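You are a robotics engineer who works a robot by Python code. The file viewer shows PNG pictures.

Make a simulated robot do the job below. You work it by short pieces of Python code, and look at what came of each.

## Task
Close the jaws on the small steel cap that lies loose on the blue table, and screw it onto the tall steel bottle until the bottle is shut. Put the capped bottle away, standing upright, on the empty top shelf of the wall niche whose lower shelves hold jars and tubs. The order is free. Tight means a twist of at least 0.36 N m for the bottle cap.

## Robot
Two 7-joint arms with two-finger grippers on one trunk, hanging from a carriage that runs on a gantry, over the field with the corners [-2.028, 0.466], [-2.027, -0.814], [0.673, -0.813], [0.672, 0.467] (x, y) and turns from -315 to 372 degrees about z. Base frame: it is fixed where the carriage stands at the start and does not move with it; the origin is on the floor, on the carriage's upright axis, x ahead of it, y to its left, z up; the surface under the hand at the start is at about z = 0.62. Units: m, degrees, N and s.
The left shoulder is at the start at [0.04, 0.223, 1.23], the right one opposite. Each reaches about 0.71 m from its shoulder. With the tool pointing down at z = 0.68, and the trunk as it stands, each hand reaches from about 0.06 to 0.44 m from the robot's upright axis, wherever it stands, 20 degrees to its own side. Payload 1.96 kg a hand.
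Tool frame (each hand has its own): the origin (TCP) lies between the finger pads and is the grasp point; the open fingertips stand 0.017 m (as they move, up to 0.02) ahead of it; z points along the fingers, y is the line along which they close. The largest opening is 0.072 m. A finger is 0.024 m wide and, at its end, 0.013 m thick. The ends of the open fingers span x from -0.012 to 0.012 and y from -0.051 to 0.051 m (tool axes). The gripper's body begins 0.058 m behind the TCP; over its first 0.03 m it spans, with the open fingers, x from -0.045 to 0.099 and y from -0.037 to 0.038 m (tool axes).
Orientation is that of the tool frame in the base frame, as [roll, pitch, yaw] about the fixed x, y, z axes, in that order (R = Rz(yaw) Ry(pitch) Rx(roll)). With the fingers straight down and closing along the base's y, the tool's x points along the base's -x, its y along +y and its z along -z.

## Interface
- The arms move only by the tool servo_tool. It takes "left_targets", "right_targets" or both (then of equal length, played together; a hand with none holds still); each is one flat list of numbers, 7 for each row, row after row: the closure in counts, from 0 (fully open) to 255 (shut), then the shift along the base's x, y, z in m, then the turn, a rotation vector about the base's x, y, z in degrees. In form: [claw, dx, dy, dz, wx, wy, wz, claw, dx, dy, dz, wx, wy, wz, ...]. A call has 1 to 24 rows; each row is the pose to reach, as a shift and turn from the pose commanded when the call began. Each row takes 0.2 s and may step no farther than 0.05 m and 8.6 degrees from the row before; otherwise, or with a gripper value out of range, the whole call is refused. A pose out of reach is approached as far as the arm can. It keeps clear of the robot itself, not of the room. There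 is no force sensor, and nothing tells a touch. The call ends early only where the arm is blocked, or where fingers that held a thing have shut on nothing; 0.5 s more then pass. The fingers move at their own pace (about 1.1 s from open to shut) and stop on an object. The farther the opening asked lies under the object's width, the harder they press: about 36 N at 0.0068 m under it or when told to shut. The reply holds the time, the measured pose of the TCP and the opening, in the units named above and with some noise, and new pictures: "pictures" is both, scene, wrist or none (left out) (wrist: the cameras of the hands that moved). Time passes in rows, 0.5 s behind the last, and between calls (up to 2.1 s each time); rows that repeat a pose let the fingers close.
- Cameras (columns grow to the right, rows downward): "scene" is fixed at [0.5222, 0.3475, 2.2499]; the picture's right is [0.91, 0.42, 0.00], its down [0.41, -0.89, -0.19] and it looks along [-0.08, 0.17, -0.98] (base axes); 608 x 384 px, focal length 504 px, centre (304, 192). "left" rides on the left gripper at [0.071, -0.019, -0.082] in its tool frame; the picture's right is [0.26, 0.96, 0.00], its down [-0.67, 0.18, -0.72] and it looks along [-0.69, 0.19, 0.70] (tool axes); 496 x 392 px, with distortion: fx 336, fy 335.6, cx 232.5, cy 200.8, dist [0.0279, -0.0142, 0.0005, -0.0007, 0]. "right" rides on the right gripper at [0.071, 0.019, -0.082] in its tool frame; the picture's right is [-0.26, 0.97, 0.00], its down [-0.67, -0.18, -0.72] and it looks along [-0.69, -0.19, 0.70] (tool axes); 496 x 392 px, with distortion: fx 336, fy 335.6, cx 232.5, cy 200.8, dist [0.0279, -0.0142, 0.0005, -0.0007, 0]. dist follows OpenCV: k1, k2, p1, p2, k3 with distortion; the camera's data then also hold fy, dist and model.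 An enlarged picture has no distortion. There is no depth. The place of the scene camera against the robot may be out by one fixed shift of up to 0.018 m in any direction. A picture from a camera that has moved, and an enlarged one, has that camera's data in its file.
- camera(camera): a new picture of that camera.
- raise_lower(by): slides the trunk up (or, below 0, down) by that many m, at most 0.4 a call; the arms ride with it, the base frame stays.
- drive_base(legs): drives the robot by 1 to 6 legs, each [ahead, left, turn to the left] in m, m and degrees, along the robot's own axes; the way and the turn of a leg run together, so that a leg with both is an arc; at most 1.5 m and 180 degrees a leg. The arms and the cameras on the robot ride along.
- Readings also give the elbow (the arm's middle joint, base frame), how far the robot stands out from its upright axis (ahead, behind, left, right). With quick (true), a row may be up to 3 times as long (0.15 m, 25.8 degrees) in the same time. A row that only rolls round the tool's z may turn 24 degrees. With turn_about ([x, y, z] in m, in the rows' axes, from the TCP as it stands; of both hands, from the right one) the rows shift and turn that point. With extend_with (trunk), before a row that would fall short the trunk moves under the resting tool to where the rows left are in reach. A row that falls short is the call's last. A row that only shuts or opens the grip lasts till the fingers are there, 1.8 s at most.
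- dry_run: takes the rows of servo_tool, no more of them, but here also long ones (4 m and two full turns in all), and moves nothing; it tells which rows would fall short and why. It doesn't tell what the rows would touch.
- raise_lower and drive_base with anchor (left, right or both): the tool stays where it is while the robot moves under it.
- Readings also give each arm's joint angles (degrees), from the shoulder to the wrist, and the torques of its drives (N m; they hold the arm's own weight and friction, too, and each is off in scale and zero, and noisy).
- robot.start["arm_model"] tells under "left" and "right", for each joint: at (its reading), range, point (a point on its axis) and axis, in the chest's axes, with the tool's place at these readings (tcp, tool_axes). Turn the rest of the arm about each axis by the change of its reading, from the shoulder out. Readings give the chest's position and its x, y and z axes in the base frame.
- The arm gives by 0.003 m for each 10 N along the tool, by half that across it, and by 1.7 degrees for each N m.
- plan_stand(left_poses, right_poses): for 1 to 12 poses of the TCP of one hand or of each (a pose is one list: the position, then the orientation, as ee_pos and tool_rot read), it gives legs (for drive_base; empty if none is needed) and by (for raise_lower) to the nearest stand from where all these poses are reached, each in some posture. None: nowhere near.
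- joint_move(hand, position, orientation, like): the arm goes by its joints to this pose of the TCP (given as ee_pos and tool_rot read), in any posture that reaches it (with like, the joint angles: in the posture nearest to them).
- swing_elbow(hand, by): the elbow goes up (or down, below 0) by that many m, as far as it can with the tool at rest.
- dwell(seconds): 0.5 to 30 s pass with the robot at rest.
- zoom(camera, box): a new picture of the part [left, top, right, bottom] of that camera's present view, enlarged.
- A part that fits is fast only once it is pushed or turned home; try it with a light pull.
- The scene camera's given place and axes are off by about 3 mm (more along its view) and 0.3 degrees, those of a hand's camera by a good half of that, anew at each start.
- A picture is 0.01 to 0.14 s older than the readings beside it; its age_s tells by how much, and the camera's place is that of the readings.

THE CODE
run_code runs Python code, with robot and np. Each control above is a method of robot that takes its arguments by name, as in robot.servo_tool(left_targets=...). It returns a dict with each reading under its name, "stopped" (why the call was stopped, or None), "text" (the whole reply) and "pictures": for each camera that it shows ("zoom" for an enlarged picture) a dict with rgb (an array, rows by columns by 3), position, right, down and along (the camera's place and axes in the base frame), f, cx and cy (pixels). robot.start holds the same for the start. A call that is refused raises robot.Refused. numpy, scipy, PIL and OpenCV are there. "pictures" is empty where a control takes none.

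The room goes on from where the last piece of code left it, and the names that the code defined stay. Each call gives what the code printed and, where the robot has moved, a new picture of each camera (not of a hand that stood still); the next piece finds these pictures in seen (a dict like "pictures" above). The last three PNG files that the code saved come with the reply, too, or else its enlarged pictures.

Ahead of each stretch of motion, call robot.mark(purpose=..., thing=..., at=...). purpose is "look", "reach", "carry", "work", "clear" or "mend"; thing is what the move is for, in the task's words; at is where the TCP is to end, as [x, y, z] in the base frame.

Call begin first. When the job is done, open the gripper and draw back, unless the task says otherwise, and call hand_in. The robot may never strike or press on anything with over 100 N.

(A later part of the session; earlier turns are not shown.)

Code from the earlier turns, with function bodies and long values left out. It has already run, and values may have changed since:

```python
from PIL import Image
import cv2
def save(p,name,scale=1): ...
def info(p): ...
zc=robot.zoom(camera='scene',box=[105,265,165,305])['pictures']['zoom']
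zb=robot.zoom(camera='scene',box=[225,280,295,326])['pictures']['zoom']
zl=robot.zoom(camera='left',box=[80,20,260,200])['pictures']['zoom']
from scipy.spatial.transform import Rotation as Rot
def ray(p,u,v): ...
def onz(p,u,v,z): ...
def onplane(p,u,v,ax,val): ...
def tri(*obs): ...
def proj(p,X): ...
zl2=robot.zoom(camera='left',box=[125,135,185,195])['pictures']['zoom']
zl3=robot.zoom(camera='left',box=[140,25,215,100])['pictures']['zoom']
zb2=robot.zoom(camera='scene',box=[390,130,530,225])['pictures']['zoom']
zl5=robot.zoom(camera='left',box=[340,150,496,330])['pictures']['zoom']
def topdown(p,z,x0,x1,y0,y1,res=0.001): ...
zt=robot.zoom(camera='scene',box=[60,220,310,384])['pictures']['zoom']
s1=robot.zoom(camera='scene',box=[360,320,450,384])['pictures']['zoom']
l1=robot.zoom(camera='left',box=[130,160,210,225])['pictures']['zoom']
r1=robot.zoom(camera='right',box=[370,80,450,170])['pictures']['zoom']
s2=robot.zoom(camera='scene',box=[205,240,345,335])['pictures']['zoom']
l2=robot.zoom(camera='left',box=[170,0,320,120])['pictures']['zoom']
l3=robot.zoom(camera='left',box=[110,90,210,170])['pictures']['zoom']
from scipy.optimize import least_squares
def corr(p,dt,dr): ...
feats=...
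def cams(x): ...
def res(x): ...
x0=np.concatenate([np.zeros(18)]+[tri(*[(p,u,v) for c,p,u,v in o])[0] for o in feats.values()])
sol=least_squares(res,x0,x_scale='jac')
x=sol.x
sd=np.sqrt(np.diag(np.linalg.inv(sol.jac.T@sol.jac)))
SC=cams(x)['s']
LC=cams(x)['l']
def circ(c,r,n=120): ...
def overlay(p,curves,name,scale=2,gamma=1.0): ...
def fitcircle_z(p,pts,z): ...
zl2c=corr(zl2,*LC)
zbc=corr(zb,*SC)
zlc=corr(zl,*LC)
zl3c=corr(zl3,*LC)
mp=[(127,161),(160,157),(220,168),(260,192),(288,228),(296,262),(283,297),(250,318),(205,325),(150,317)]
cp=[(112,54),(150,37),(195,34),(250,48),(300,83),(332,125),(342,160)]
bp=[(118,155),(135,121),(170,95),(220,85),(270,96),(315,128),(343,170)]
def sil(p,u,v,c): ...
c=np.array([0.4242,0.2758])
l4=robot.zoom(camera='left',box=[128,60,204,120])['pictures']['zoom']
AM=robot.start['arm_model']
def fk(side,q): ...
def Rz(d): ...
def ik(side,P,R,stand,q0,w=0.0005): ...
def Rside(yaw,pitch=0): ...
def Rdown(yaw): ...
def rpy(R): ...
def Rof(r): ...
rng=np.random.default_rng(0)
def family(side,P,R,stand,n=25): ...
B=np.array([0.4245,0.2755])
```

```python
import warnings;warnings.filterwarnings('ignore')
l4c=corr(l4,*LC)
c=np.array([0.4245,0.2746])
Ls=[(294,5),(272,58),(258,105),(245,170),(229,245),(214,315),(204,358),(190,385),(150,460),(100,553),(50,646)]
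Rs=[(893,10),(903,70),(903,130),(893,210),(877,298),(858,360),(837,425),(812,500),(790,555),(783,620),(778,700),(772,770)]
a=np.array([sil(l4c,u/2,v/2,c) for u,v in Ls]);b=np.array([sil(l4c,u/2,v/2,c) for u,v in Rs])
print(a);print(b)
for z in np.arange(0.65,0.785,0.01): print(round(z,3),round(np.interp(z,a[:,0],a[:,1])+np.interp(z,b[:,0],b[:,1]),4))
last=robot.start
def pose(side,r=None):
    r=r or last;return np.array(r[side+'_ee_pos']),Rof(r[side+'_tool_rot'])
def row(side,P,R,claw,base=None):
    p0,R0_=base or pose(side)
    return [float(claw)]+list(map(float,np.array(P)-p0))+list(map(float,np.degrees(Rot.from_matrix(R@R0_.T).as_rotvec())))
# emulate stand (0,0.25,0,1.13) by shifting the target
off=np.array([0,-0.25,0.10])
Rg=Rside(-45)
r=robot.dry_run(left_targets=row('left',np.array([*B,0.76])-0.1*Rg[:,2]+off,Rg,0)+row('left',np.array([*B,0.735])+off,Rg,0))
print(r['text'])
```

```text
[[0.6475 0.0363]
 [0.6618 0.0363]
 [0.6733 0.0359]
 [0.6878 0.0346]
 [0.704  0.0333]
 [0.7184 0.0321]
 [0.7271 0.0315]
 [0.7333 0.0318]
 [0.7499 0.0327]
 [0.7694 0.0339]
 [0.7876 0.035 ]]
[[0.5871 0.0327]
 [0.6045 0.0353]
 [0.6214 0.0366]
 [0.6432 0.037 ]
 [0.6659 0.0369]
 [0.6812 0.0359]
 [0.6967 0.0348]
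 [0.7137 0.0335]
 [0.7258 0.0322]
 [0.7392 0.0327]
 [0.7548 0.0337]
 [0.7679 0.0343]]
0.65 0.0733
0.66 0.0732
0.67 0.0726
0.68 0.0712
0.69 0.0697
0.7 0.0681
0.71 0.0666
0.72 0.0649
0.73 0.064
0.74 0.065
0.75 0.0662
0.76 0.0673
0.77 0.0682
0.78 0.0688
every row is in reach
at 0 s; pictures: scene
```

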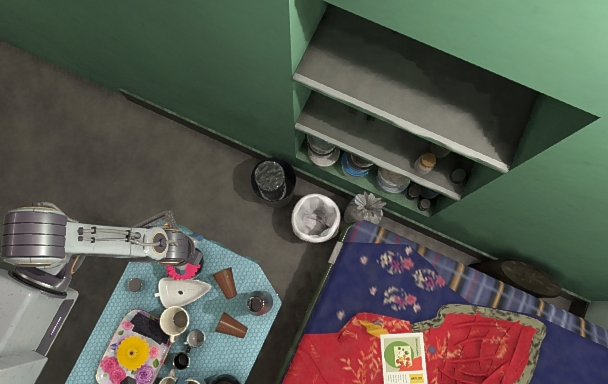

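```python
CAP=np.array([0.042,0.157])
def emu(st,P,R):
    Rb=Rz(st[2]);return Rb.T@(np.array(P)-[st[0],st[1],st[3]])+[0,0,1.2305],Rb.T@R
for st in [(0,0.27,0,1.13),(-0.03,0.27,0,1.13),(-0.03,0.25,0,1.10)]:
    print(st)
    rows=[]
    for P,R in [([*CAP,0.76],Rdown(0)),([*CAP,0.642],Rdown(0)),([*CAP,0.78],Rdown(20)),([0.25,0.2,0.95],Rdown(90)),([*B,0.95],Rdown(170)),([*B,0.88],Rdown(170)),([*B,0.88],Rdown(60)),([*B,0.88],Rdown(-50)),([*B,0.88],Rdown(-130))]:
        rows+=row('right',*emu(st,P,R),0)
    print(' R',robot.dry_run(right_targets=rows)['text'])
    for yaw in (-45,-55):
        Rg=Rside(yaw);rows=[]
        for P in [np.array([*B,0.73])-0.1*Rg[:,2],[*B,0.73]]: rows+=row('left',*emu(st,P,Rg),0)
        print(' L',yaw,robot.dry_run(left_targets=rows)['text'])
    q=np.array(last['right_joint angles'])
    for P in [[0.25,0.2,0.9],[*CAP,0.76],[*CAP,0.642]]:
        q,e,pts=ik('right',P,Rdown(0),st,q);print('  ',np.round(q),round(e,4),pts[3])
r2=robot.zoom(camera='right',box=[60,0,320,110])['pictures']['zoom']
s3=robot.zoom(camera='scene',box=[125,200,235,290])['pictures']['zoom']
```

```text
(0, 0.27, 0, 1.13)
 R right hand would fall short: row 1, 2, 3, 4 (row 1: the arm would meet the robot's body; short by 0.098 m and 0.0 degrees; another posture of the arm reaches the last pose; with extend_with the robot looks for a place from which the rows are in reach)
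 L -45 every row is in reach
 L -55 every row is in reach
   [131.   4.  53. 132.  40. -12.  29.] 0.0 [0.2494 0.0492 1.2877]
   [ 68. -23.  42. 141.  81.  42.  79.] 0.0 [0.249  0.1659 1.0254]
   [ 61. -21.  19. 113.  41.  46.  40.] 0.0 [0.237  0.1486 0.99  ]
(-0.03, 0.27, 0, 1.13)
 R right hand would fall short: row 1, 2, 3, 4 (row 1: the arm would meet the robot's body; short by 0.057 m and 0.0 degrees; another posture of the arm reaches the last pose; with extend_with the robot looks for a place from which the rows are in reach)
 L -45 every row is in reach
 L -55 every row is in reach
   [130.   5.  50. 125.  40. -15.  23.] 0.0 [0.2227 0.0454 1.2831]
   [ 84. -23.  39. 141.  60.  40.  66.] 0.0 [0.2393 0.1653 1.083 ]
   [ 67. -21.  18. 113.  34.  42.  36.] 0.0 [0.2211 0.1478 1.0116]
(-0.03, 0.25, 0, 1.1)
 R right hand would fall short: row 1, 2, 3, 4 (row 1: the arm would meet the robot's body; short by 0.06 m and 0.0 degrees; another posture of the arm reaches the last pose; with extend_with the robot looks for a place from which the rows are in reach)
 L -45 every row is in reach
 L -55 every row is in reach
   [133.   4.  55. 123.  42. -21.  25.] 0.0 [0.211  0.031  1.2682]
   [ 75. -16.  56. 144.  84.  32.  72.] 0.0133 [0.2431 0.1198 1.0237]
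   [ 65. -11.  34. 118.  53.  44.  36.] 0.0 [0.2296 0.0905 0.9716]
at 0 s; pictures: scene, 034_zoom.png, 035_zoom.png
```

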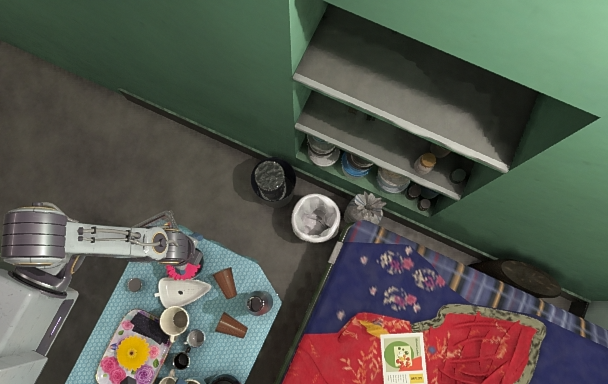

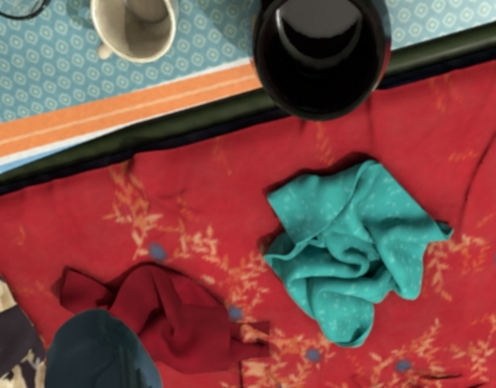

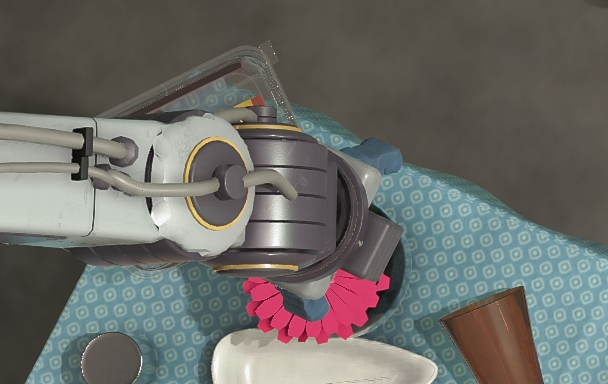

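```python
def test(st,yaw=-45,cy=0):
    rows=[];h=st[2]
    for P,R in [([*CAP,0.76],Rdown(cy)),([*CAP,0.642],Rdown(cy)),([*CAP,0.78],Rdown(cy+10)),([0.25,0.2,0.92],Rdown(90+h)),([*B,0.94],Rdown(170+h)),([*B,0.88],Rdown(170+h)),([*B,0.88],Rdown(60+h)),([*B,0.88],Rdown(-50+h)),([*B,0.88],Rdown(-130+h))]:
        rows+=row('right',*emu(st,P,R),0)
    a=robot.dry_run(right_targets=rows)['text']
    Rg=Rside(yaw);rows=[]
    for P in [np.array([*B,0.73])-0.1*Rg[:,2],[*B,0.73]]: rows+=row('left',*emu(st,P,Rg),0)
    b=robot.dry_run(left_targets=rows)['text']
    print(st,yaw,cy,'R:',a[:130],'| L:',b[:110])
for st,yaw,cy in [((-0.07,0.30,0,1.13),-45,0),((-0.07,0.34,0,1.13),-45,0),((-0.05,0.38,-10,1.15),-50,0),((-0.02,0.38,-20,1.17),-55,-10),((-0.15,0.28,0,1.13),-45,0),((-0.12,0.30,0,1.13),-45,0),((-0.07,0.36,0,1.13),-45,-20)]:
    test(st,yaw,cy)
```

```text
(-0.07, 0.3, 0, 1.13) -45 0 R: right hand would fall short: row 3, 4 (row 3: joint 4 at its end (1 is at the shoulder); short by 0.015 m and 1.0 degrees; another | L: every row is in reach
(-0.07, 0.34, 0, 1.13) -45 0 R: right hand would fall short: row 1, 3, 4 (row 1: joint 4, 5 at its end (1 is at the shoulder); short by 0.103 m and 0.0 degrees; a | L: left hand would fall short: row 2 (row 2: the arm is stretched; short by 0.01 m and 0.0 degrees; the last pose
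(-0.05, 0.38, -10, 1.15) -50 0 R: right hand would fall short: row 4 (row 4: joint 4, 5 at its end (1 is at the shoulder); short by 0.246 m and 67.0 degrees; anothe | L: every row is in reach
(-0.02, 0.38, -20, 1.17) -55 -10 R: right hand would fall short: row 5, 6, 7, 8, 9 (row 5: joint 2, 7 at its end (1 is at the shoulder); short by 0.018 m and 7.0 degr | L: every row is in reach
(-0.15, 0.28, 0, 1.13) -45 0 R: right hand would fall short: row 5, 6, 7, 8, 9 (row 5: joint 2 at its end (1 is at the shoulder); short by 0.043 m and 18.0 degree | L: left hand would fall short: row 2 (row 2: the arm is stretched; short by 0.076 m and 0.0 degrees; the last pos
(-0.12, 0.3, 0, 1.13) -45 0 R: right hand would fall short: row 5, 6, 7, 8, 9 (row 5: joint 2 at its end (1 is at the shoulder); short by 0.007 m and 2.0 degrees | L: left hand would fall short: row 2 (row 2: the arm is stretched; short by 0.046 m and 0.0 degrees; the last pos
(-0.07, 0.36, 0, 1.13) -45 -20 R: right hand would fall short: row 1, 3, 4 (row 1: joint 4 at its end (1 is at the shoulder); short by 0.137 m and 6.0 degrees; anot | L: left hand would fall short: row 2 (row 2: the arm is stretched; short by 0.022 m and 0.0 degrees; the last pos
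at 0 s; pictures: scene
```

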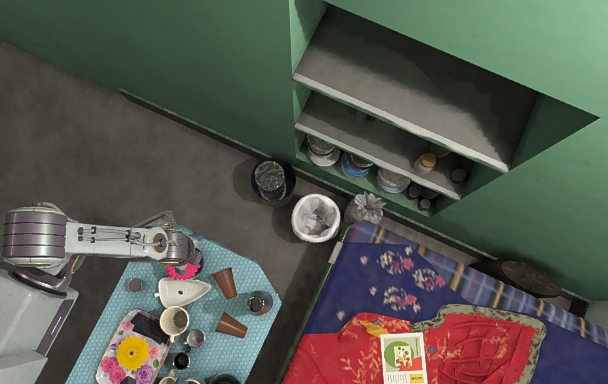

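```python
st1=(-0.20,0.31,0,1.13);st2=(0.03,0.31,0,1.13)
rows=[]
for st,P,R in [(st1,[*CAP,0.76],Rdown(0)),(st1,[*CAP,0.642],Rdown(0)),(st1,[*CAP,0.78],Rdown(20)),(st1,[0.12,0.22,0.92],Rdown(90)),(st2,[*B,0.95],Rdown(170)),(st2,[*B,0.88],Rdown(170)),(st2,[*B,0.88],Rdown(60)),(st2,[*B,0.88],Rdown(-50)),(st2,[*B,0.88],Rdown(-130))]:
    rows+=row('right',*emu(st,P,R),0)
print(robot.dry_run(right_targets=rows)['text'])
for yaw in (-45,-55):
    Rg=Rside(yaw);rows=[]
    for P in [np.array([*B,0.73])-0.1*Rg[:,2],[*B,0.73]]: rows+=row('left',*emu(st2,P,Rg),0)
    print(robot.dry_run(left_targets=rows)['text'])
q=np.array(last['right_joint angles'])
for st,P in [(st1,[*CAP,0.76]),(st1,[*CAP,0.642]),(st2,[*B,0.95]),(st2,[*B,0.88])]:
    q,e,pts=ik('right',P,Rdown(0),st,q);print('  ',np.round(q),round(e,4),pts[3])
```

```text
every row is in reach
every row is in reach
every row is in reach
   [105.   9.  29. 126.  31.  16.   9.] 0.0 [0.0965 0.0578 1.1751]
   [ 82.   5.  23. 101.  23.  18.  -1.] 0.0 [0.0945 0.0766 1.0681]
   [129.  -3.  47.  92.  44. -37.   5.] 0.0 [0.2844 0.1202 1.277 ]
   [118.  -5.  44.  90.  41. -29.   5.] 0.0 [0.3062 0.1295 1.2353]
at 0 s; pictures: scene
```

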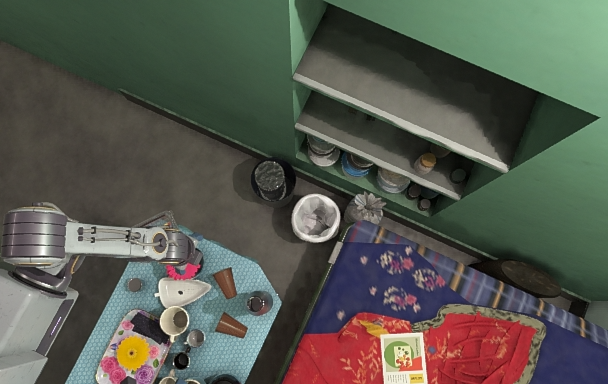

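```python
robot.mark(purpose='reach',thing='small steel cap',at=[0.042,0.157,0.642])
last=robot.drive_base(legs=[[-0.20,0.31,0]])
print(last['text'])
S1=last['pictures']['scene']
R1=robot.camera(camera='right')['pictures']['right'];L1=robot.camera(camera='left')['pictures']['left']
```

```text
t: 2.6
left_ee_pos: [0.0507, 0.6321, 1.0725]
left_tool_rot: [180.0, 0.0, 179.7]
left_opening: 0.0721
left_joint angles: [168.5, 5.2, -26.1, 141.2, -0.6, -26.2, -26.3]
left_joint torques: [7.49, -4.4, -1.08, -2.2, -0.03, -0.16, 0.03]
left_elbow: [-0.0793, 0.5669, 1.4772]
right_ee_pos: [0.1698, 0.3313, 1.1034]
right_tool_rot: [-180.0, 0.0, 179.7]
right_opening: 0.0719
right_joint angles: [135.5, -9.9, 55.1, 87.0, 47.4, -46.6, 10.9]
right_joint torques: [11.84, 3.9, 4.25, -3.29, 0.13, 0.02, 0.07]
right_elbow: [0.0305, 0.1532, 1.3996]
trunk travel left (down, up): [-0.553, 0.287]
robot x, y, heading: [-0.1991, 0.3097, -0.4]
stands out: [0.412, 0.094, 0.376, 0.281]
chest position: [-0.1967, 0.3088, 1.2293]
chest axes: [[1.0, -0.006, 0.0], [0.006, 1.0, 0.0001], [0.0, -0.0001, 1.0]]
at 3 s; pictures: scene, right, left
```

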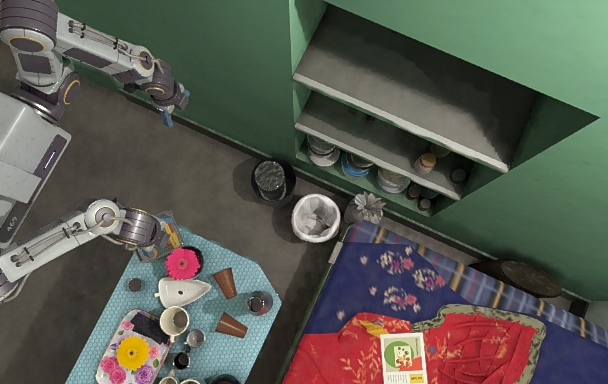

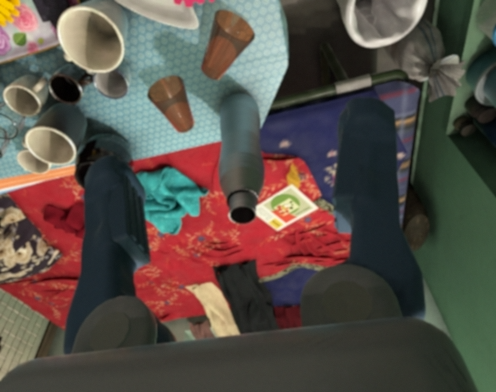

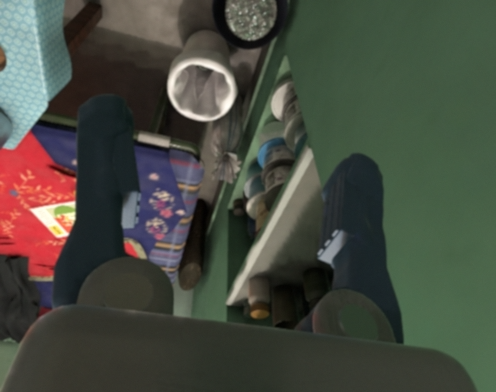

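```python
r3=robot.zoom(camera='right',box=[215,170,325,240])['pictures']['zoom']
r3m=robot.zoom(camera='right',box=[213,180,273,230])['pictures']['zoom']
r4=robot.zoom(camera='right',box=[170,80,310,230])['pictures']['zoom']
l5=robot.zoom(camera='left',box=[200,250,300,330])['pictures']['zoom']
l6=robot.zoom(camera='left',box=[15,180,95,250])['pictures']['zoom']
l7=robot.zoom(camera='left',box=[120,110,200,170])['pictures']['zoom']
s4=robot.zoom(camera='scene',box=[110,200,220,300])['pictures']['zoom']
def mont(ps,name,gamma=0.8):
    h=max(p['rgb'].shape[0] for p in ps)
    im=np.hstack([np.pad(np.asarray(p['rgb']),((0,h-p['rgb'].shape[0]),(0,(-p['rgb'].shape[1])%100),(0,0))) for p in ps])
    Image.fromarray(((im/255.)**gamma*255).astype(np.uint8)).save(name)
mont([r3,r4],'o1.png');mont([l5,l6],'o2.png');mont([l7,s4],'o3.png')
```

```text
at 3 s; pictures: o1.png, o2.png, o3.png
```

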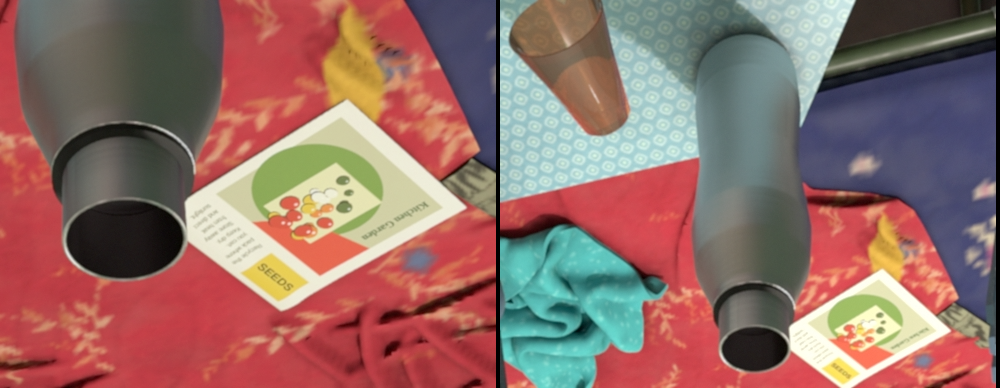

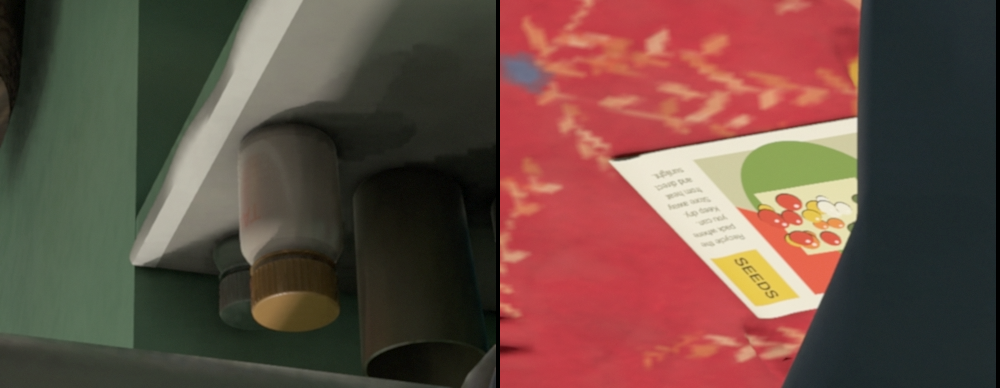

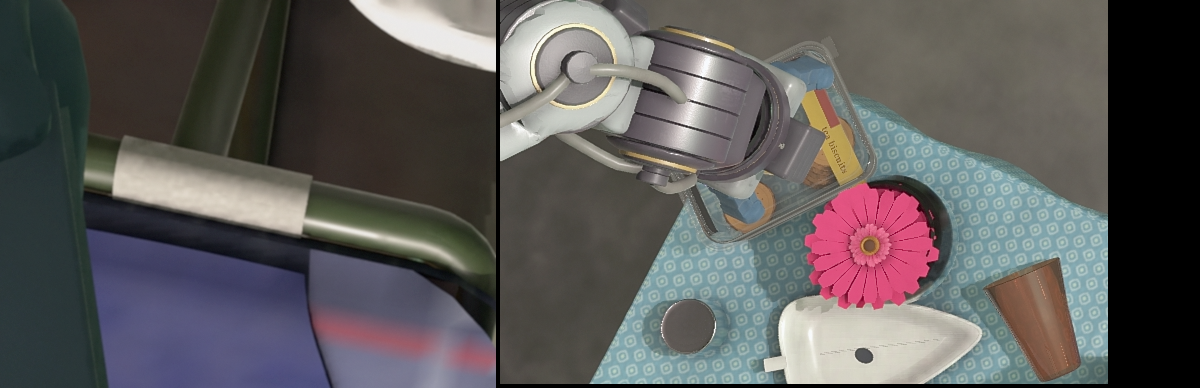

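```python
feats['A'].append(('r',r3,347,99));feats['B'].append(('r',r3,467,207));feats['fl'].append(('r',r3,418,259))
feats['mouth'].append(('r',r3,125,239));feats['or'].append(('l',l5,296,311))
feats['t1'].append(('l',l7,116,170));feats['t2'].append(('l',l7,306,209))
feats['C']=[('r',r3,283,311),('l',l6,259,318),('l',l1,123,337)]
feats['midR']=[('s',zb2,305,266),('l',l5,153,266)]
x0=np.concatenate([np.zeros(18)]+[tri(*[(p,u,v) for c,p,u,v in o])[0] for o in feats.values()])
sol=least_squares(res,x0,x_scale='jac',loss='soft_l1');x=sol.x
print(cams(x),sol.cost)
for i,k in enumerate(feats):print(k,x[18+3*i:21+3*i])
SC=cams(x)['s']
print('cap',onz(corr(zc,*SC),304,192,0.647))
print('mouth hand cams only',tri((r3,125,239),(zl2,190,240)))
print('mug rim',tri((R1,89,40),(corr(zt,*SC),279,236)))
print('iron tip',tri((R1,197,25),(corr(zt,*SC),365,156)))
print('cup rim', tri((R1,233,25),(corr(zt,*SC),391,119)))
```

```text
{'s': (array([0.0032, 0.006 , 0.0031]), array([ 0.4048, -0.1248, -0.0876])), 'l': (array([ 0.0008, -0.002 ,  0.0014]), array([0.0283, 0.0113, 0.0739])), 'r': (array([-0.001 ,  0.0015, -0.0017]), array([-0.108 ,  0.0789, -0.0344]))} 5.308755026504484
A [0.8389 0.3386 0.4095]
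B [0.9715 0.4085 0.4098]
fl [1.0234 0.3667 0.4086]
mouth [0.4244 0.2748 0.8829]
tc [0.3625 0.3763 0.6174]
t1 [0.5775 0.4979 0.3639]
t2 [0.5778 0.5836 0.3633]
or [0.7082 0.8727 0.783 ]
C [1.0548 0.2544 0.4094]
midR [0.8543 0.8369 0.6913]
cap [0.0427 0.1575 0.647 ]
mouth hand cams only (array([0.3986, 0.2796, 0.9094]), [0.0006699377659284496, 0.0006699377659285246])
mug rim (array([0.2171, 0.1212, 0.7149]), [0.001959631891019345, 0.0019596318910192908])
iron tip (array([0.259 , 0.2514, 0.6375]), [0.0006208405723698573, 0.0006208405723698729])
cup rim (array([0.2701, 0.3076, 0.6487]), [0.003372200557206171, 0.0033722005572062673])
at 3 s; pictures: none, as the robot has not moved
```

```python
from scipy.interpolate import PchipInterpolator
from scipy.spatial.transform import Slerp
def ease(n,a=0.25):
    t=(np.arange(n)+0.5)/n;v=np.minimum(1,np.minimum(t/a,(1-t)/a));s=np.cumsum(v);return s/s[-1]
def bez(ctrl,s):
    ctrl=np.array(ctrl,float);tt=np.linspace(0,1,400);P=np.repeat(ctrl[None],400,0)
    while P.shape[1]>1: P=P[:,:-1]*(1-tt)[:,None,None]+P[:,1:]*tt[:,None,None]
    P=P[:,0];L=np.r_[0,np.cumsum(np.linalg.norm(np.diff(P,axis=0),axis=1))]
    if L[-1]<1e-9: return np.repeat(ctrl[:1],len(s),0)
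    return np.stack([np.interp(s*L[-1],L,P[:,k]) for k in range(3)],1)
def path(side,ctrl,R1_,n,claw,base=None,rv=None,a=0.25):
    p0,R0_=base or pose(side);s=ease(n,a);P=bez([p0]+list(ctrl),s)
    if rv is None: rv=np.degrees(Rot.from_matrix(R1_@R0_.T).as_rotvec())
    rows=[]
    for i in range(n): rows+=[float(claw)]+list(map(float,P[i]-p0))+list(map(float,np.array(rv)*s[i]))
    return rows
def chk(rows):
    A=np.vstack([np.zeros(7),np.array(rows).reshape(-1,7)])
    Rr=Rot.from_rotvec(np.radians(A[:,4:]))
    return np.linalg.norm(np.diff(A[:,1:4],axis=0),axis=1).max(),np.degrees((Rr[1:]*Rr[:-1].inv()).magnitude()).max()
last=robot.raise_lower(by=-0.10)
print(last['stopped'],last['right_ee_pos'],last['chest position'])
R2=robot.camera(camera='right')['pictures']['right'];L2=robot.camera(camera='left')['pictures']['left']
uv=proj(R2,[*B,0.875])[0];r5=robot.zoom(camera='right',box=[int(uv[0]-40),int(uv[1]-32),int(uv[0]+40),int(uv[1]+32)])['pictures']['zoom']
CAP=np.array([0.0427,0.1575])
rows=path('right',[[0.07,0.19,0.97],[*CAP,0.90],[*CAP,0.72]],Rdown(0),12,0);print(chk(rows))
d=robot.dry_run(right_targets=rows)['text'];print(d)
if 'every row' in d:
    last=robot.servo_tool(right_targets=rows,pictures='both');print(last['text'])
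save(r5,'o1.png')
```

```text
None [0.1681, 0.3301, 1.0051] [-0.1979, 0.3088, 1.1291]
(np.float64(0.04459361923406348), np.float64(0.0351364144326276))
every row is in reach
t: 7.2
left_ee_pos: [0.0504, 0.6318, 0.9715]
left_tool_rot: [180.0, 0.0, 179.7]
left_opening: 0.0721
left_joint angles: [168.5, 5.2, -26.1, 141.3, -0.6, -26.1, -26.3]
left_joint torques: [7.58, -3.61, -1.0, -2.2, -0.05, -0.17, 0.03]
left_elbow: [-0.0785, 0.5648, 1.3796]
right_ee_pos: [0.0441, 0.158, 0.7171]
right_tool_rot: [180.0, -0.1, -180.0]
right_opening: 0.0719
right_joint angles: [95.0, 10.1, 30.1, 117.2, 32.7, 18.3, 3.8]
right_joint torques: [11.83, -0.74, 4.01, 1.2, 0.08, -0.06, 0.13]
right_elbow: [0.1016, 0.0549, 1.1304]
right joints allow a turn about the tool's z of: [180.0, -190.0]
trunk travel left (down, up): [-0.453, 0.387]
robot x, y, heading: [-0.1994, 0.31, -0.4]
stands out: [0.36, 0.094, 0.376, 0.317]
chest position: [-0.1967, 0.3089, 1.1298]
chest axes: [[1.0, -0.0061, 0.0], [0.0061, 1.0, 0.0], [0.0, 0.0, 1.0]]
at 7 s; pictures: scene, right, left, o1.png
```

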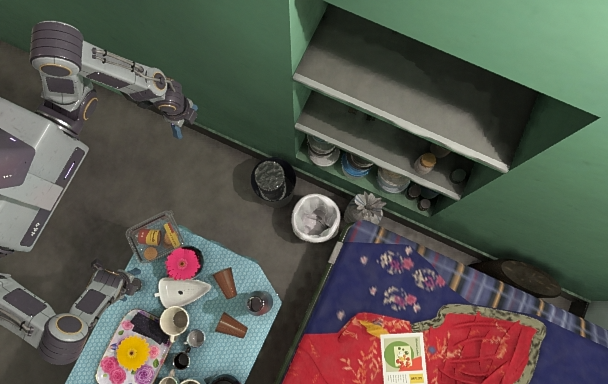

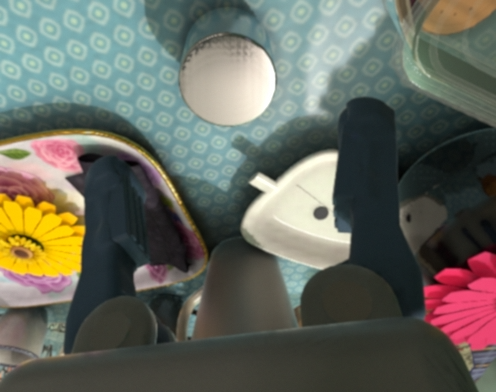

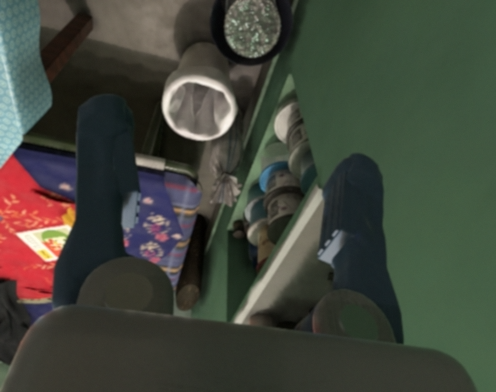

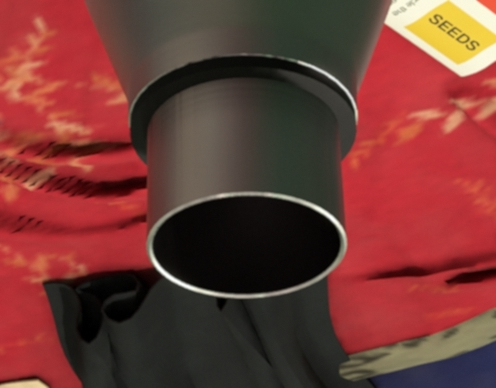

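```python
R3=last['pictures']['right']
r6=robot.zoom(camera='right',box=[150,0,310,130])['pictures']['zoom']
print('mouth',tri((r3,125,239),(r5,247,245),(zl2,190,240)),tri((r3,125,239),(r5,247,245)))
for z in (0.645,0.65,0.655):
    print(z,fitcircle_z(R3,[(179,80),(227,34),(276,80),(228,126)],z))
overlay(r6,[],'o1.png',2,0.8)
```

```text
mouth (array([0.4154, 0.2766, 0.892 ]), [0.0020492756916395713, 0.0008980665719613485, 0.0013381195208285405]) (array([0.4274, 0.2735, 0.8836]), [2.2676042374898445e-05, 2.267604237481326e-05])
0.645 (array([0.0477, 0.1547]), np.float64(0.02308722511000605), np.float64(7.411139393634627e-05))
0.65 (array([0.0453, 0.1554]), np.float64(0.022333233434302643), np.float64(7.169103489204935e-05))
0.655 (array([0.0429, 0.1562]), np.float64(0.021579241758601493), np.float64(6.927067584775407e-05))
at 7 s; pictures: o1.png
```

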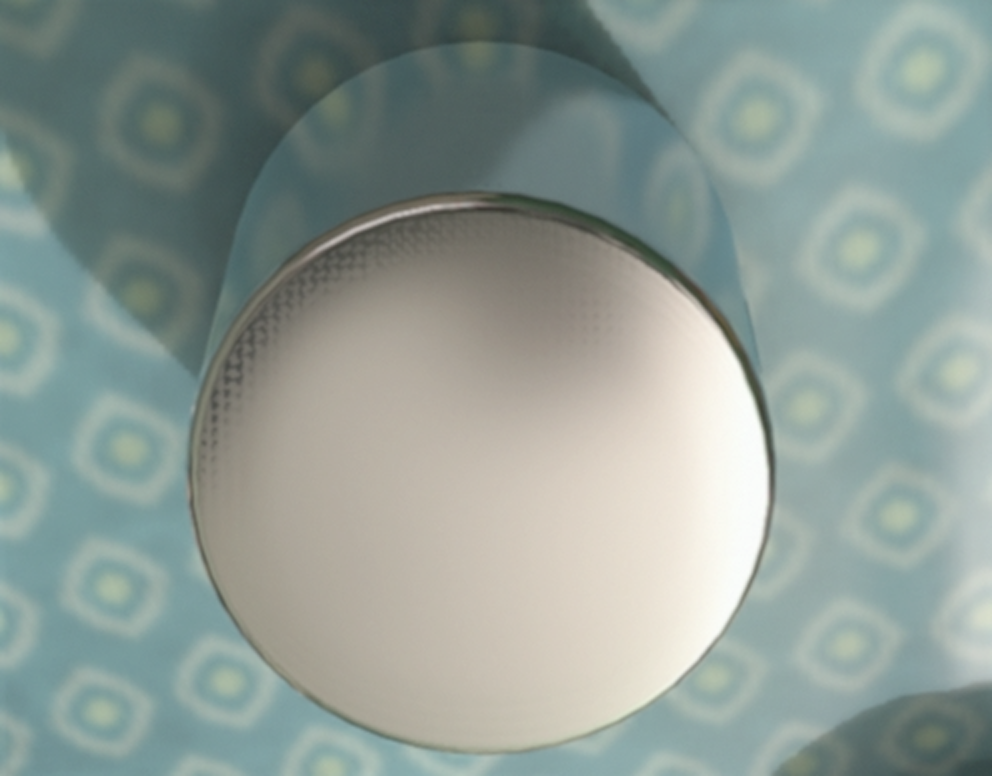

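```python
h=lambda L:[((u+0.5)/2-0.5,(v+0.5)/2-0.5) for u,v in L]
top=h([(189,470),(210,365),(280,265),(380,205),(480,191),(600,219),(700,293),(762,390),(776,480),(750,590),(680,683),(580,738),(490,752),(390,738),(290,686),(215,590)])
bot=h([(243,212),(272,153),(320,101),(400,55),(480,42),(560,54),(630,87),(690,144),(722,205)])
for z in (0.646,0.648,0.65,0.652):print(z,fitcircle_z(r6,top,z))
for z in (0.616,0.618,0.62,0.622,0.624):print(z,fitcircle_z(r6,bot,z))
print(fitcircle_z(corr(zc,*SC),[(235,192),(372.5,192),(304,123),(304,262)],0.648))
```

```text
0.646 (array([0.0469, 0.1549]), np.float64(0.02325668971599114), np.float64(0.00012024632038534834))
0.648 (array([0.046 , 0.1552]), np.float64(0.02295088183017972), np.float64(0.00011866517218829958))
0.65 (array([0.045 , 0.1555]), np.float64(0.022645073944367888), np.float64(0.00011708402399125696))
0.652 (array([0.0441, 0.1558]), np.float64(0.022339266058555556), np.float64(0.00011550287579420888))
0.616 (array([0.0454, 0.1553]), np.float64(0.02287010289079128), np.float64(5.678388912163164e-05))
0.618 (array([0.0446, 0.1556]), np.float64(0.022618921090783572), np.float64(5.61602330082689e-05))
0.62 (array([0.0438, 0.1558]), np.float64(0.022367739290772806), np.float64(5.553657689490681e-05))
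0.622 (array([0.043 , 0.1561]), np.float64(0.02211655749076665), np.float64(5.491292078154656e-05))
0.624 (array([0.0423, 0.1563]), np.float64(0.021865375690754873), np.float64(5.428926466818109e-05))
(array([0.043 , 0.1575]), np.float64(0.022317788275971365), np.float64(2.1532756525216197e-05))
at 7 s; pictures: none, as the robot has not moved
```

```python
print(r6['position'],R3['position'],seen['right']['position'])
OFF={'right':np.array([0.071,0.019,-0.082]),'left':np.array([0.071,-0.019,-0.082])}
tcp=np.array(r6['position'])-Rdown(0)@OFF['right'];print(tcp)
tcp=(tcp+np.array(last['right_ee_pos']))/2
tgt=np.array([0.0441,0.1558,0.6435])
robot.mark(purpose='reach',thing='small steel cap',at=list(map(float,tgt)))
rows=path('right',[[tgt[0],tgt[1],0.69],tgt],Rdown(0),5,0,base=(tcp,Rdown(0)),a=0.4)
rows+=[255.0]+rows[-6:]
last=robot.servo_tool(right_targets=rows,pictures='wrist');print(last['text'])
```

```text
[-0.0256  0.1773  0.7981] [-0.0256  0.1773  0.7981] [-0.0256  0.1773  0.7981]
[0.0454 0.1583 0.7161]
t: 9.8
left_ee_pos: [0.0504, 0.6318, 0.9715]
left_tool_rot: [180.0, 0.0, 179.7]
left_opening: 0.0721
left_joint angles: [168.7, 5.1, -26.1, 141.2, -0.5, -26.4, -26.3]
left_joint torques: [7.58, -4.08, -1.02, -2.21, -0.02, -0.16, 0.04]
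left_elbow: [-0.0811, 0.5649, 1.376]
right_ee_pos: [0.0445, 0.1547, 0.6459]
right_tool_rot: [-180.0, 0.0, -179.8]
right_opening: 0.0449
right_joint angles: [81.3, 8.2, 27.2, 101.6, 27.3, 19.0, -3.5]
right_joint torques: [11.2, -0.46, 3.95, 0.9, 0.15, 0.05, 0.1]
right_elbow: [0.0946, 0.0591, 1.0642]
right joints allow a turn about the tool's z of: [240.0, -190.0]
trunk travel left (down, up): [-0.453, 0.387]
robot x, y, heading: [-0.1994, 0.31, -0.4]
stands out: [0.355, 0.094, 0.376, 0.307]
chest position: [-0.1976, 0.3091, 1.1292]
chest axes: [[1.0, -0.0061, 0.0], [0.0061, 1.0, 0.0], [0.0, 0.0, 1.0]]
at 10 s; pictures: scene, right
```

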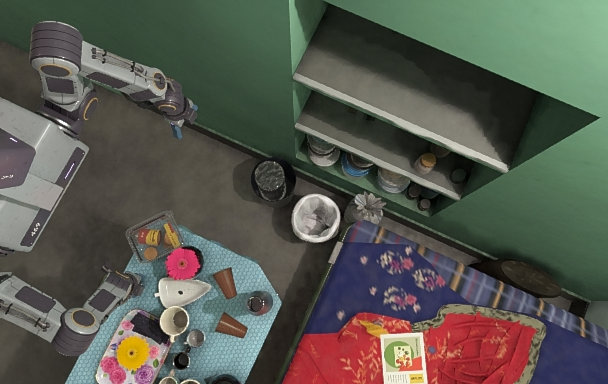

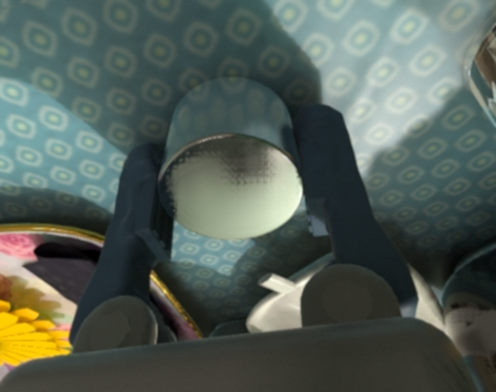

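```python
R4=last['pictures']['right']
r7=robot.zoom(camera='right',box=[120,65,350,245])['pictures']['zoom']
print('yellow',tri((R3,35,240),(corr(zt,*SC),178,311)))
robot.mark(purpose='carry',thing='small steel cap',at=[0.425,0.274,0.94])
p0,Rr=pose('right');n=14;s=ease(n)
P=bez([p0,[p0[0],p0[1],0.82],[p0[0],p0[1],0.93],[0.11,0.19,0.95]],s)
ang=np.r_[0,0,0,ease(n-3,0.15)*75]
rows=[]
for i in range(n): rows+=[255.0]+list(map(float,P[i]-p0))+[0,0,float(ang[i])]
print(chk(rows));d=robot.dry_run(right_targets=rows)['text'];print(d)
if 'every row' in d:
    last=robot.servo_tool(right_targets=rows);print(last['stopped'],last['right_ee_pos'],last['right_opening'])
    if last['stopped'] is None and last['right_ee_pos'][2]>0.94 and last['right_opening']>0.04:
        last=robot.drive_base(legs=[[0.23,0,0]]);print(last['text'])
```

```text
yellow (array([ 0.1306, -0.0248,  0.6403]), [0.003912093202895625, 0.003912093202895597])
(np.float64(0.031391980008594986), np.float64(7.958199356913188))
every row is in reach
None [0.1091, 0.1899, 0.9476] 0.0449
t: 15.0
left_ee_pos: [0.2767, 0.6326, 0.9718]
left_tool_rot: [-180.0, 0.0, 180.0]
left_opening: 0.0721
left_joint angles: [168.6, 5.1, -26.1, 141.2, -0.6, -26.3, -26.3]
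left_joint torques: [7.56, -3.79, -0.98, -2.31, -0.02, -0.2, 0.05]
left_elbow: [0.1456, 0.5667, 1.3783]
right_ee_pos: [0.3386, 0.1919, 0.9493]
right_tool_rot: [179.8, -0.1, -104.9]
right_opening: 0.0449
right_joint angles: [142.3, 13.0, 42.0, 126.1, 36.7, -25.4, -62.3]
right_joint torques: [10.27, 0.5, 4.45, -2.46, 0.14, -0.08, 0.1]
right_elbow: [0.2413, 0.0463, 1.3197]
trunk travel left (down, up): [-0.452, 0.388]
robot x, y, heading: [0.0317, 0.3043, 0.1]
stands out: [0.351, 0.094, 0.376, 0.331]
chest position: [0.0316, 0.308, 1.1294]
chest axes: [[1.0, 0.0003, 0.0003], [-0.0003, 1.0, 0.0], [-0.0003, 0.0, 1.0]]
at 15 s; pictures: scene, right, left, 077_zoom.png
```

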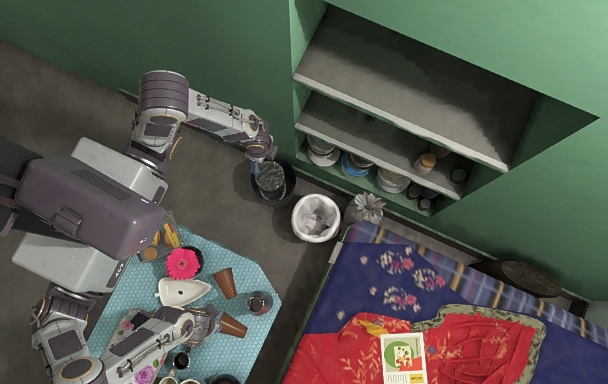

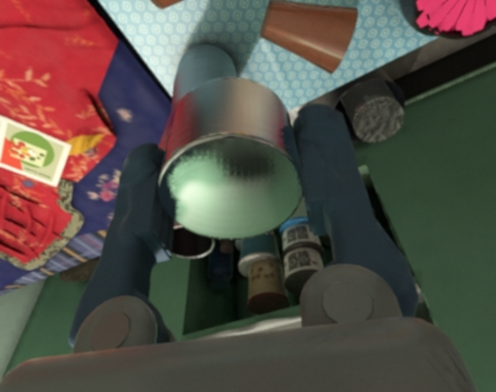

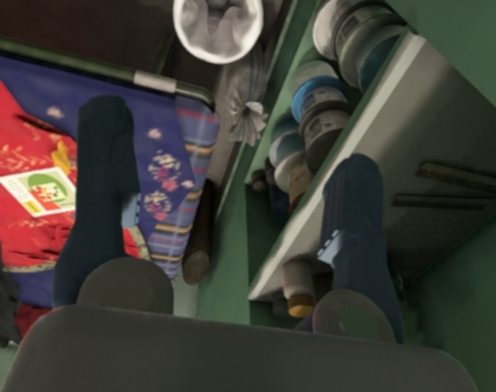

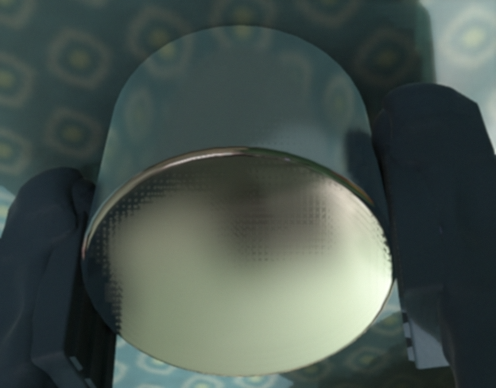

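```python
L3=seen['left'];R5=seen['right']
l8=robot.zoom(camera='left',box=[230,245,330,325])['pictures']['zoom']
l9=robot.zoom(camera='left',box=[365,0,465,80])['pictures']['zoom']
B=np.array([0.4255,0.2742]);YAW=-52;Rg=Rside(YAW)
pre=np.array([*B,0.731])-0.07*Rg[:,2]
n=18
lr=path('left',[[0.30,0.52,0.80],pre-0.08*Rg[:,2]+[0,0,0.005],pre],Rg,n,0)
rr=path('right',[[*B,0.945]],Rdown(165),n,255)
print(chk(lr),chk(rr));d=robot.dry_run(left_targets=lr,right_targets=rr)['text'];print(d)
if 'every row' in d:
    robot.mark(purpose='reach',thing='tall steel bottle',at=[float(B[0]),float(B[1]),0.73])
    last=robot.servo_tool(left_targets=lr,right_targets=rr,pictures='both');print(last['text'])
mont([l8,l9],'o1.png')
```

```text
(np.float64(0.030657035664809807), np.float64(10.614432309113795)) (np.float64(0.008835041266399647), np.float64(6.631996210767032))
every row is in reach
Traceback (most recent call last):
  File "code23", line 13, in <module>
    last=robot.servo_tool(left_targets=lr,right_targets=rr,pictures='both');print(last['text'])
Refused: row 5 steps farther than a row can; nothing moved
at 15 s; pictures: scene, 082_zoom.png, 083_zoom.png
```

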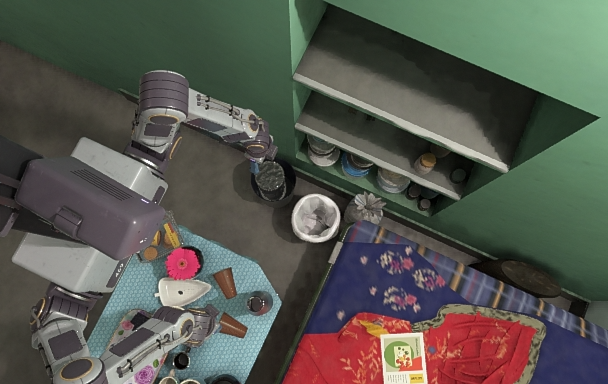

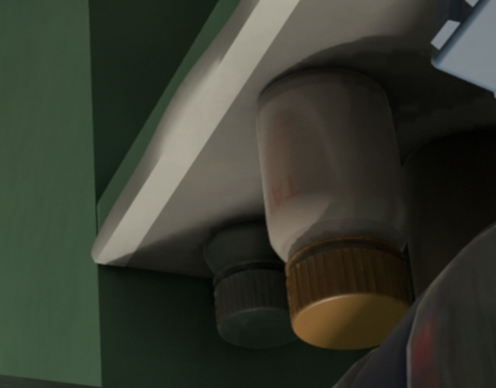

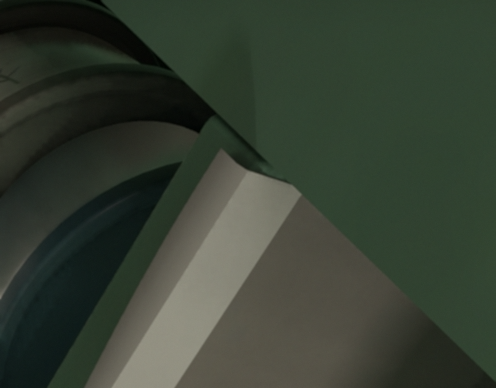

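```python
HP=np.array([[x,y,z] for x in(-.012,.012) for y in(-.051,.051) for z in(.02,-.058)]+[[x,y,z] for x in(-.045,.099) for y in(-.04,0,.04) for z in(-.058,-.12)]+[[x,y,z] for x in(-.055,.055) for y in(-.055,.055) for z in(-.13,-.225)])
def sweep(side,rows,base=None):
    p0,R0_=base or pose(side);out=[]
    for r in np.array(rows).reshape(-1,7):
        R=Rot.from_rotvec(np.radians(r[4:])).as_matrix()@R0_;out.append(p0+r[1:4]+HP@R.T)
    return np.array(out)
n=22
lr=path('left',[[0.30,0.52,0.80],pre-0.08*Rg[:,2]+[0,0,0.005],pre],Rg,n,0,a=0.2)
rr=path('right',[[*B,0.945]],Rdown(165),n,255)
W=sweep('left',lr)
db=np.linalg.norm(W[...,:2]-B,axis=2).min();dc=np.linalg.norm(W-[0.275,0.305,0.65],axis=2).min()
print('to bottle axis',db,'to cup',dc,'min z',W[...,2].min(),'max y',W[...,1].max())
print(chk(lr),chk(rr));d=robot.dry_run(left_targets=lr,right_targets=rr)['text'];print(d)
if 'every row' in d and db>0.055 and dc>0.06 and W[...,1].max()<0.78:
    robot.mark(purpose='reach',thing='tall steel bottle',at=[float(B[0]),float(B[1]),0.73])
    last=robot.servo_tool(left_targets=lr,right_targets=rr,pictures='both');print(last['text'])
```

```text
to bottle axis 0.07142128534267639 to cup 0.07053168004799153 min z 0.6759999999999999 max y 0.738034694193652
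(np.float64(0.02356414029053799), np.float64(8.158401007348617)) (np.float64(0.007238477032666905), np.float64(5.433540241055784))
every row is in reach
t: 19.7
left_ee_pos: [0.382, 0.3291, 0.7319]
left_tool_rot: [-9.9, -89.9, 137.6]
left_opening: 0.0721
left_joint angles: [35.1, 23.0, 60.6, 65.8, -61.5, -11.2, 62.2]
left_joint torques: [9.02, -0.84, 1.84, 2.8, -1.96, -0.54, 0.0]
left_elbow: [0.2045, 0.6078, 0.9191]
right_ee_pos: [0.4243, 0.2726, 0.945]
right_tool_rot: [179.9, -0.1, -14.9]
right_opening: 0.0449
right_joint angles: [136.3, -10.9, 32.7, 94.5, 20.2, -40.9, -147.4]
right_joint torques: [12.92, 3.1, 2.9, -3.26, 0.22, 0.07, 0.06]
right_elbow: [0.2655, 0.1494, 1.2957]
left joints allow a turn about the tool's z of: [250.0, -160.0]
right joints allow a turn about the tool's z of: [350.0, -30.0]
trunk travel left (down, up): [-0.452, 0.388]
robot x, y, heading: [0.0333, 0.3053, -0.1]
stands out: [0.486, 0.094, 0.377, 0.282]
chest position: [0.0319, 0.3079, 1.1296]
chest axes: [[1.0, 0.0003, 0.0], [-0.0003, 1.0, 0.0], [0.0, 0.0, 1.0]]
at 20 s; pictures: scene, right, left
```

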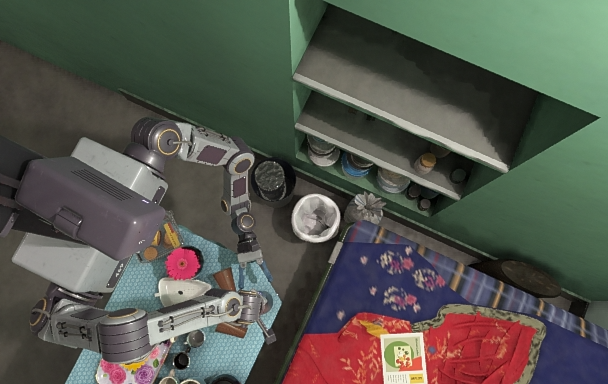

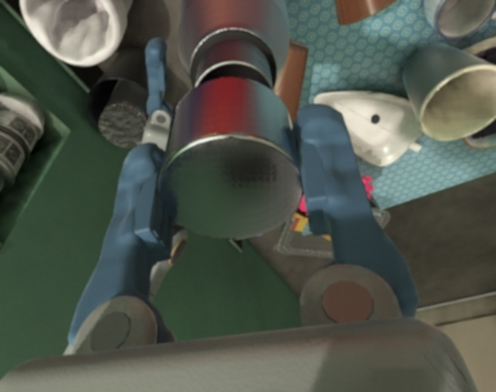

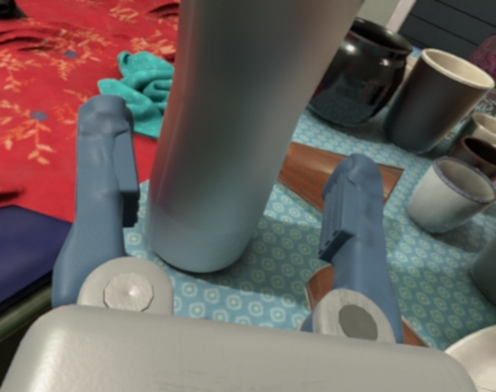

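```python
L4=last['pictures']['left'];R6=last['pictures']['right']
l10=robot.zoom(camera='left',box=[70,0,420,280])['pictures']['zoom']
r8=robot.zoom(camera='right',box=[160,10,310,125])['pictures']['zoom']
prof=[(0.62,0.0366),(0.665,0.0366),(0.727,0.0318),(0.78,0.0345)]
overlay(l10,[circ([*B,z],r) for z,r in prof],'o1.png',2,0.8)
overlay(l10,[],'o2.png',2,0.8)
overlay(r8,[circ([*B,0.883],0.0183),circ([*B,0.859],0.0225)],'o3.png',2,0.8)
```

```text
at 20 s; pictures: o1.png, o2.png, o3.png
```

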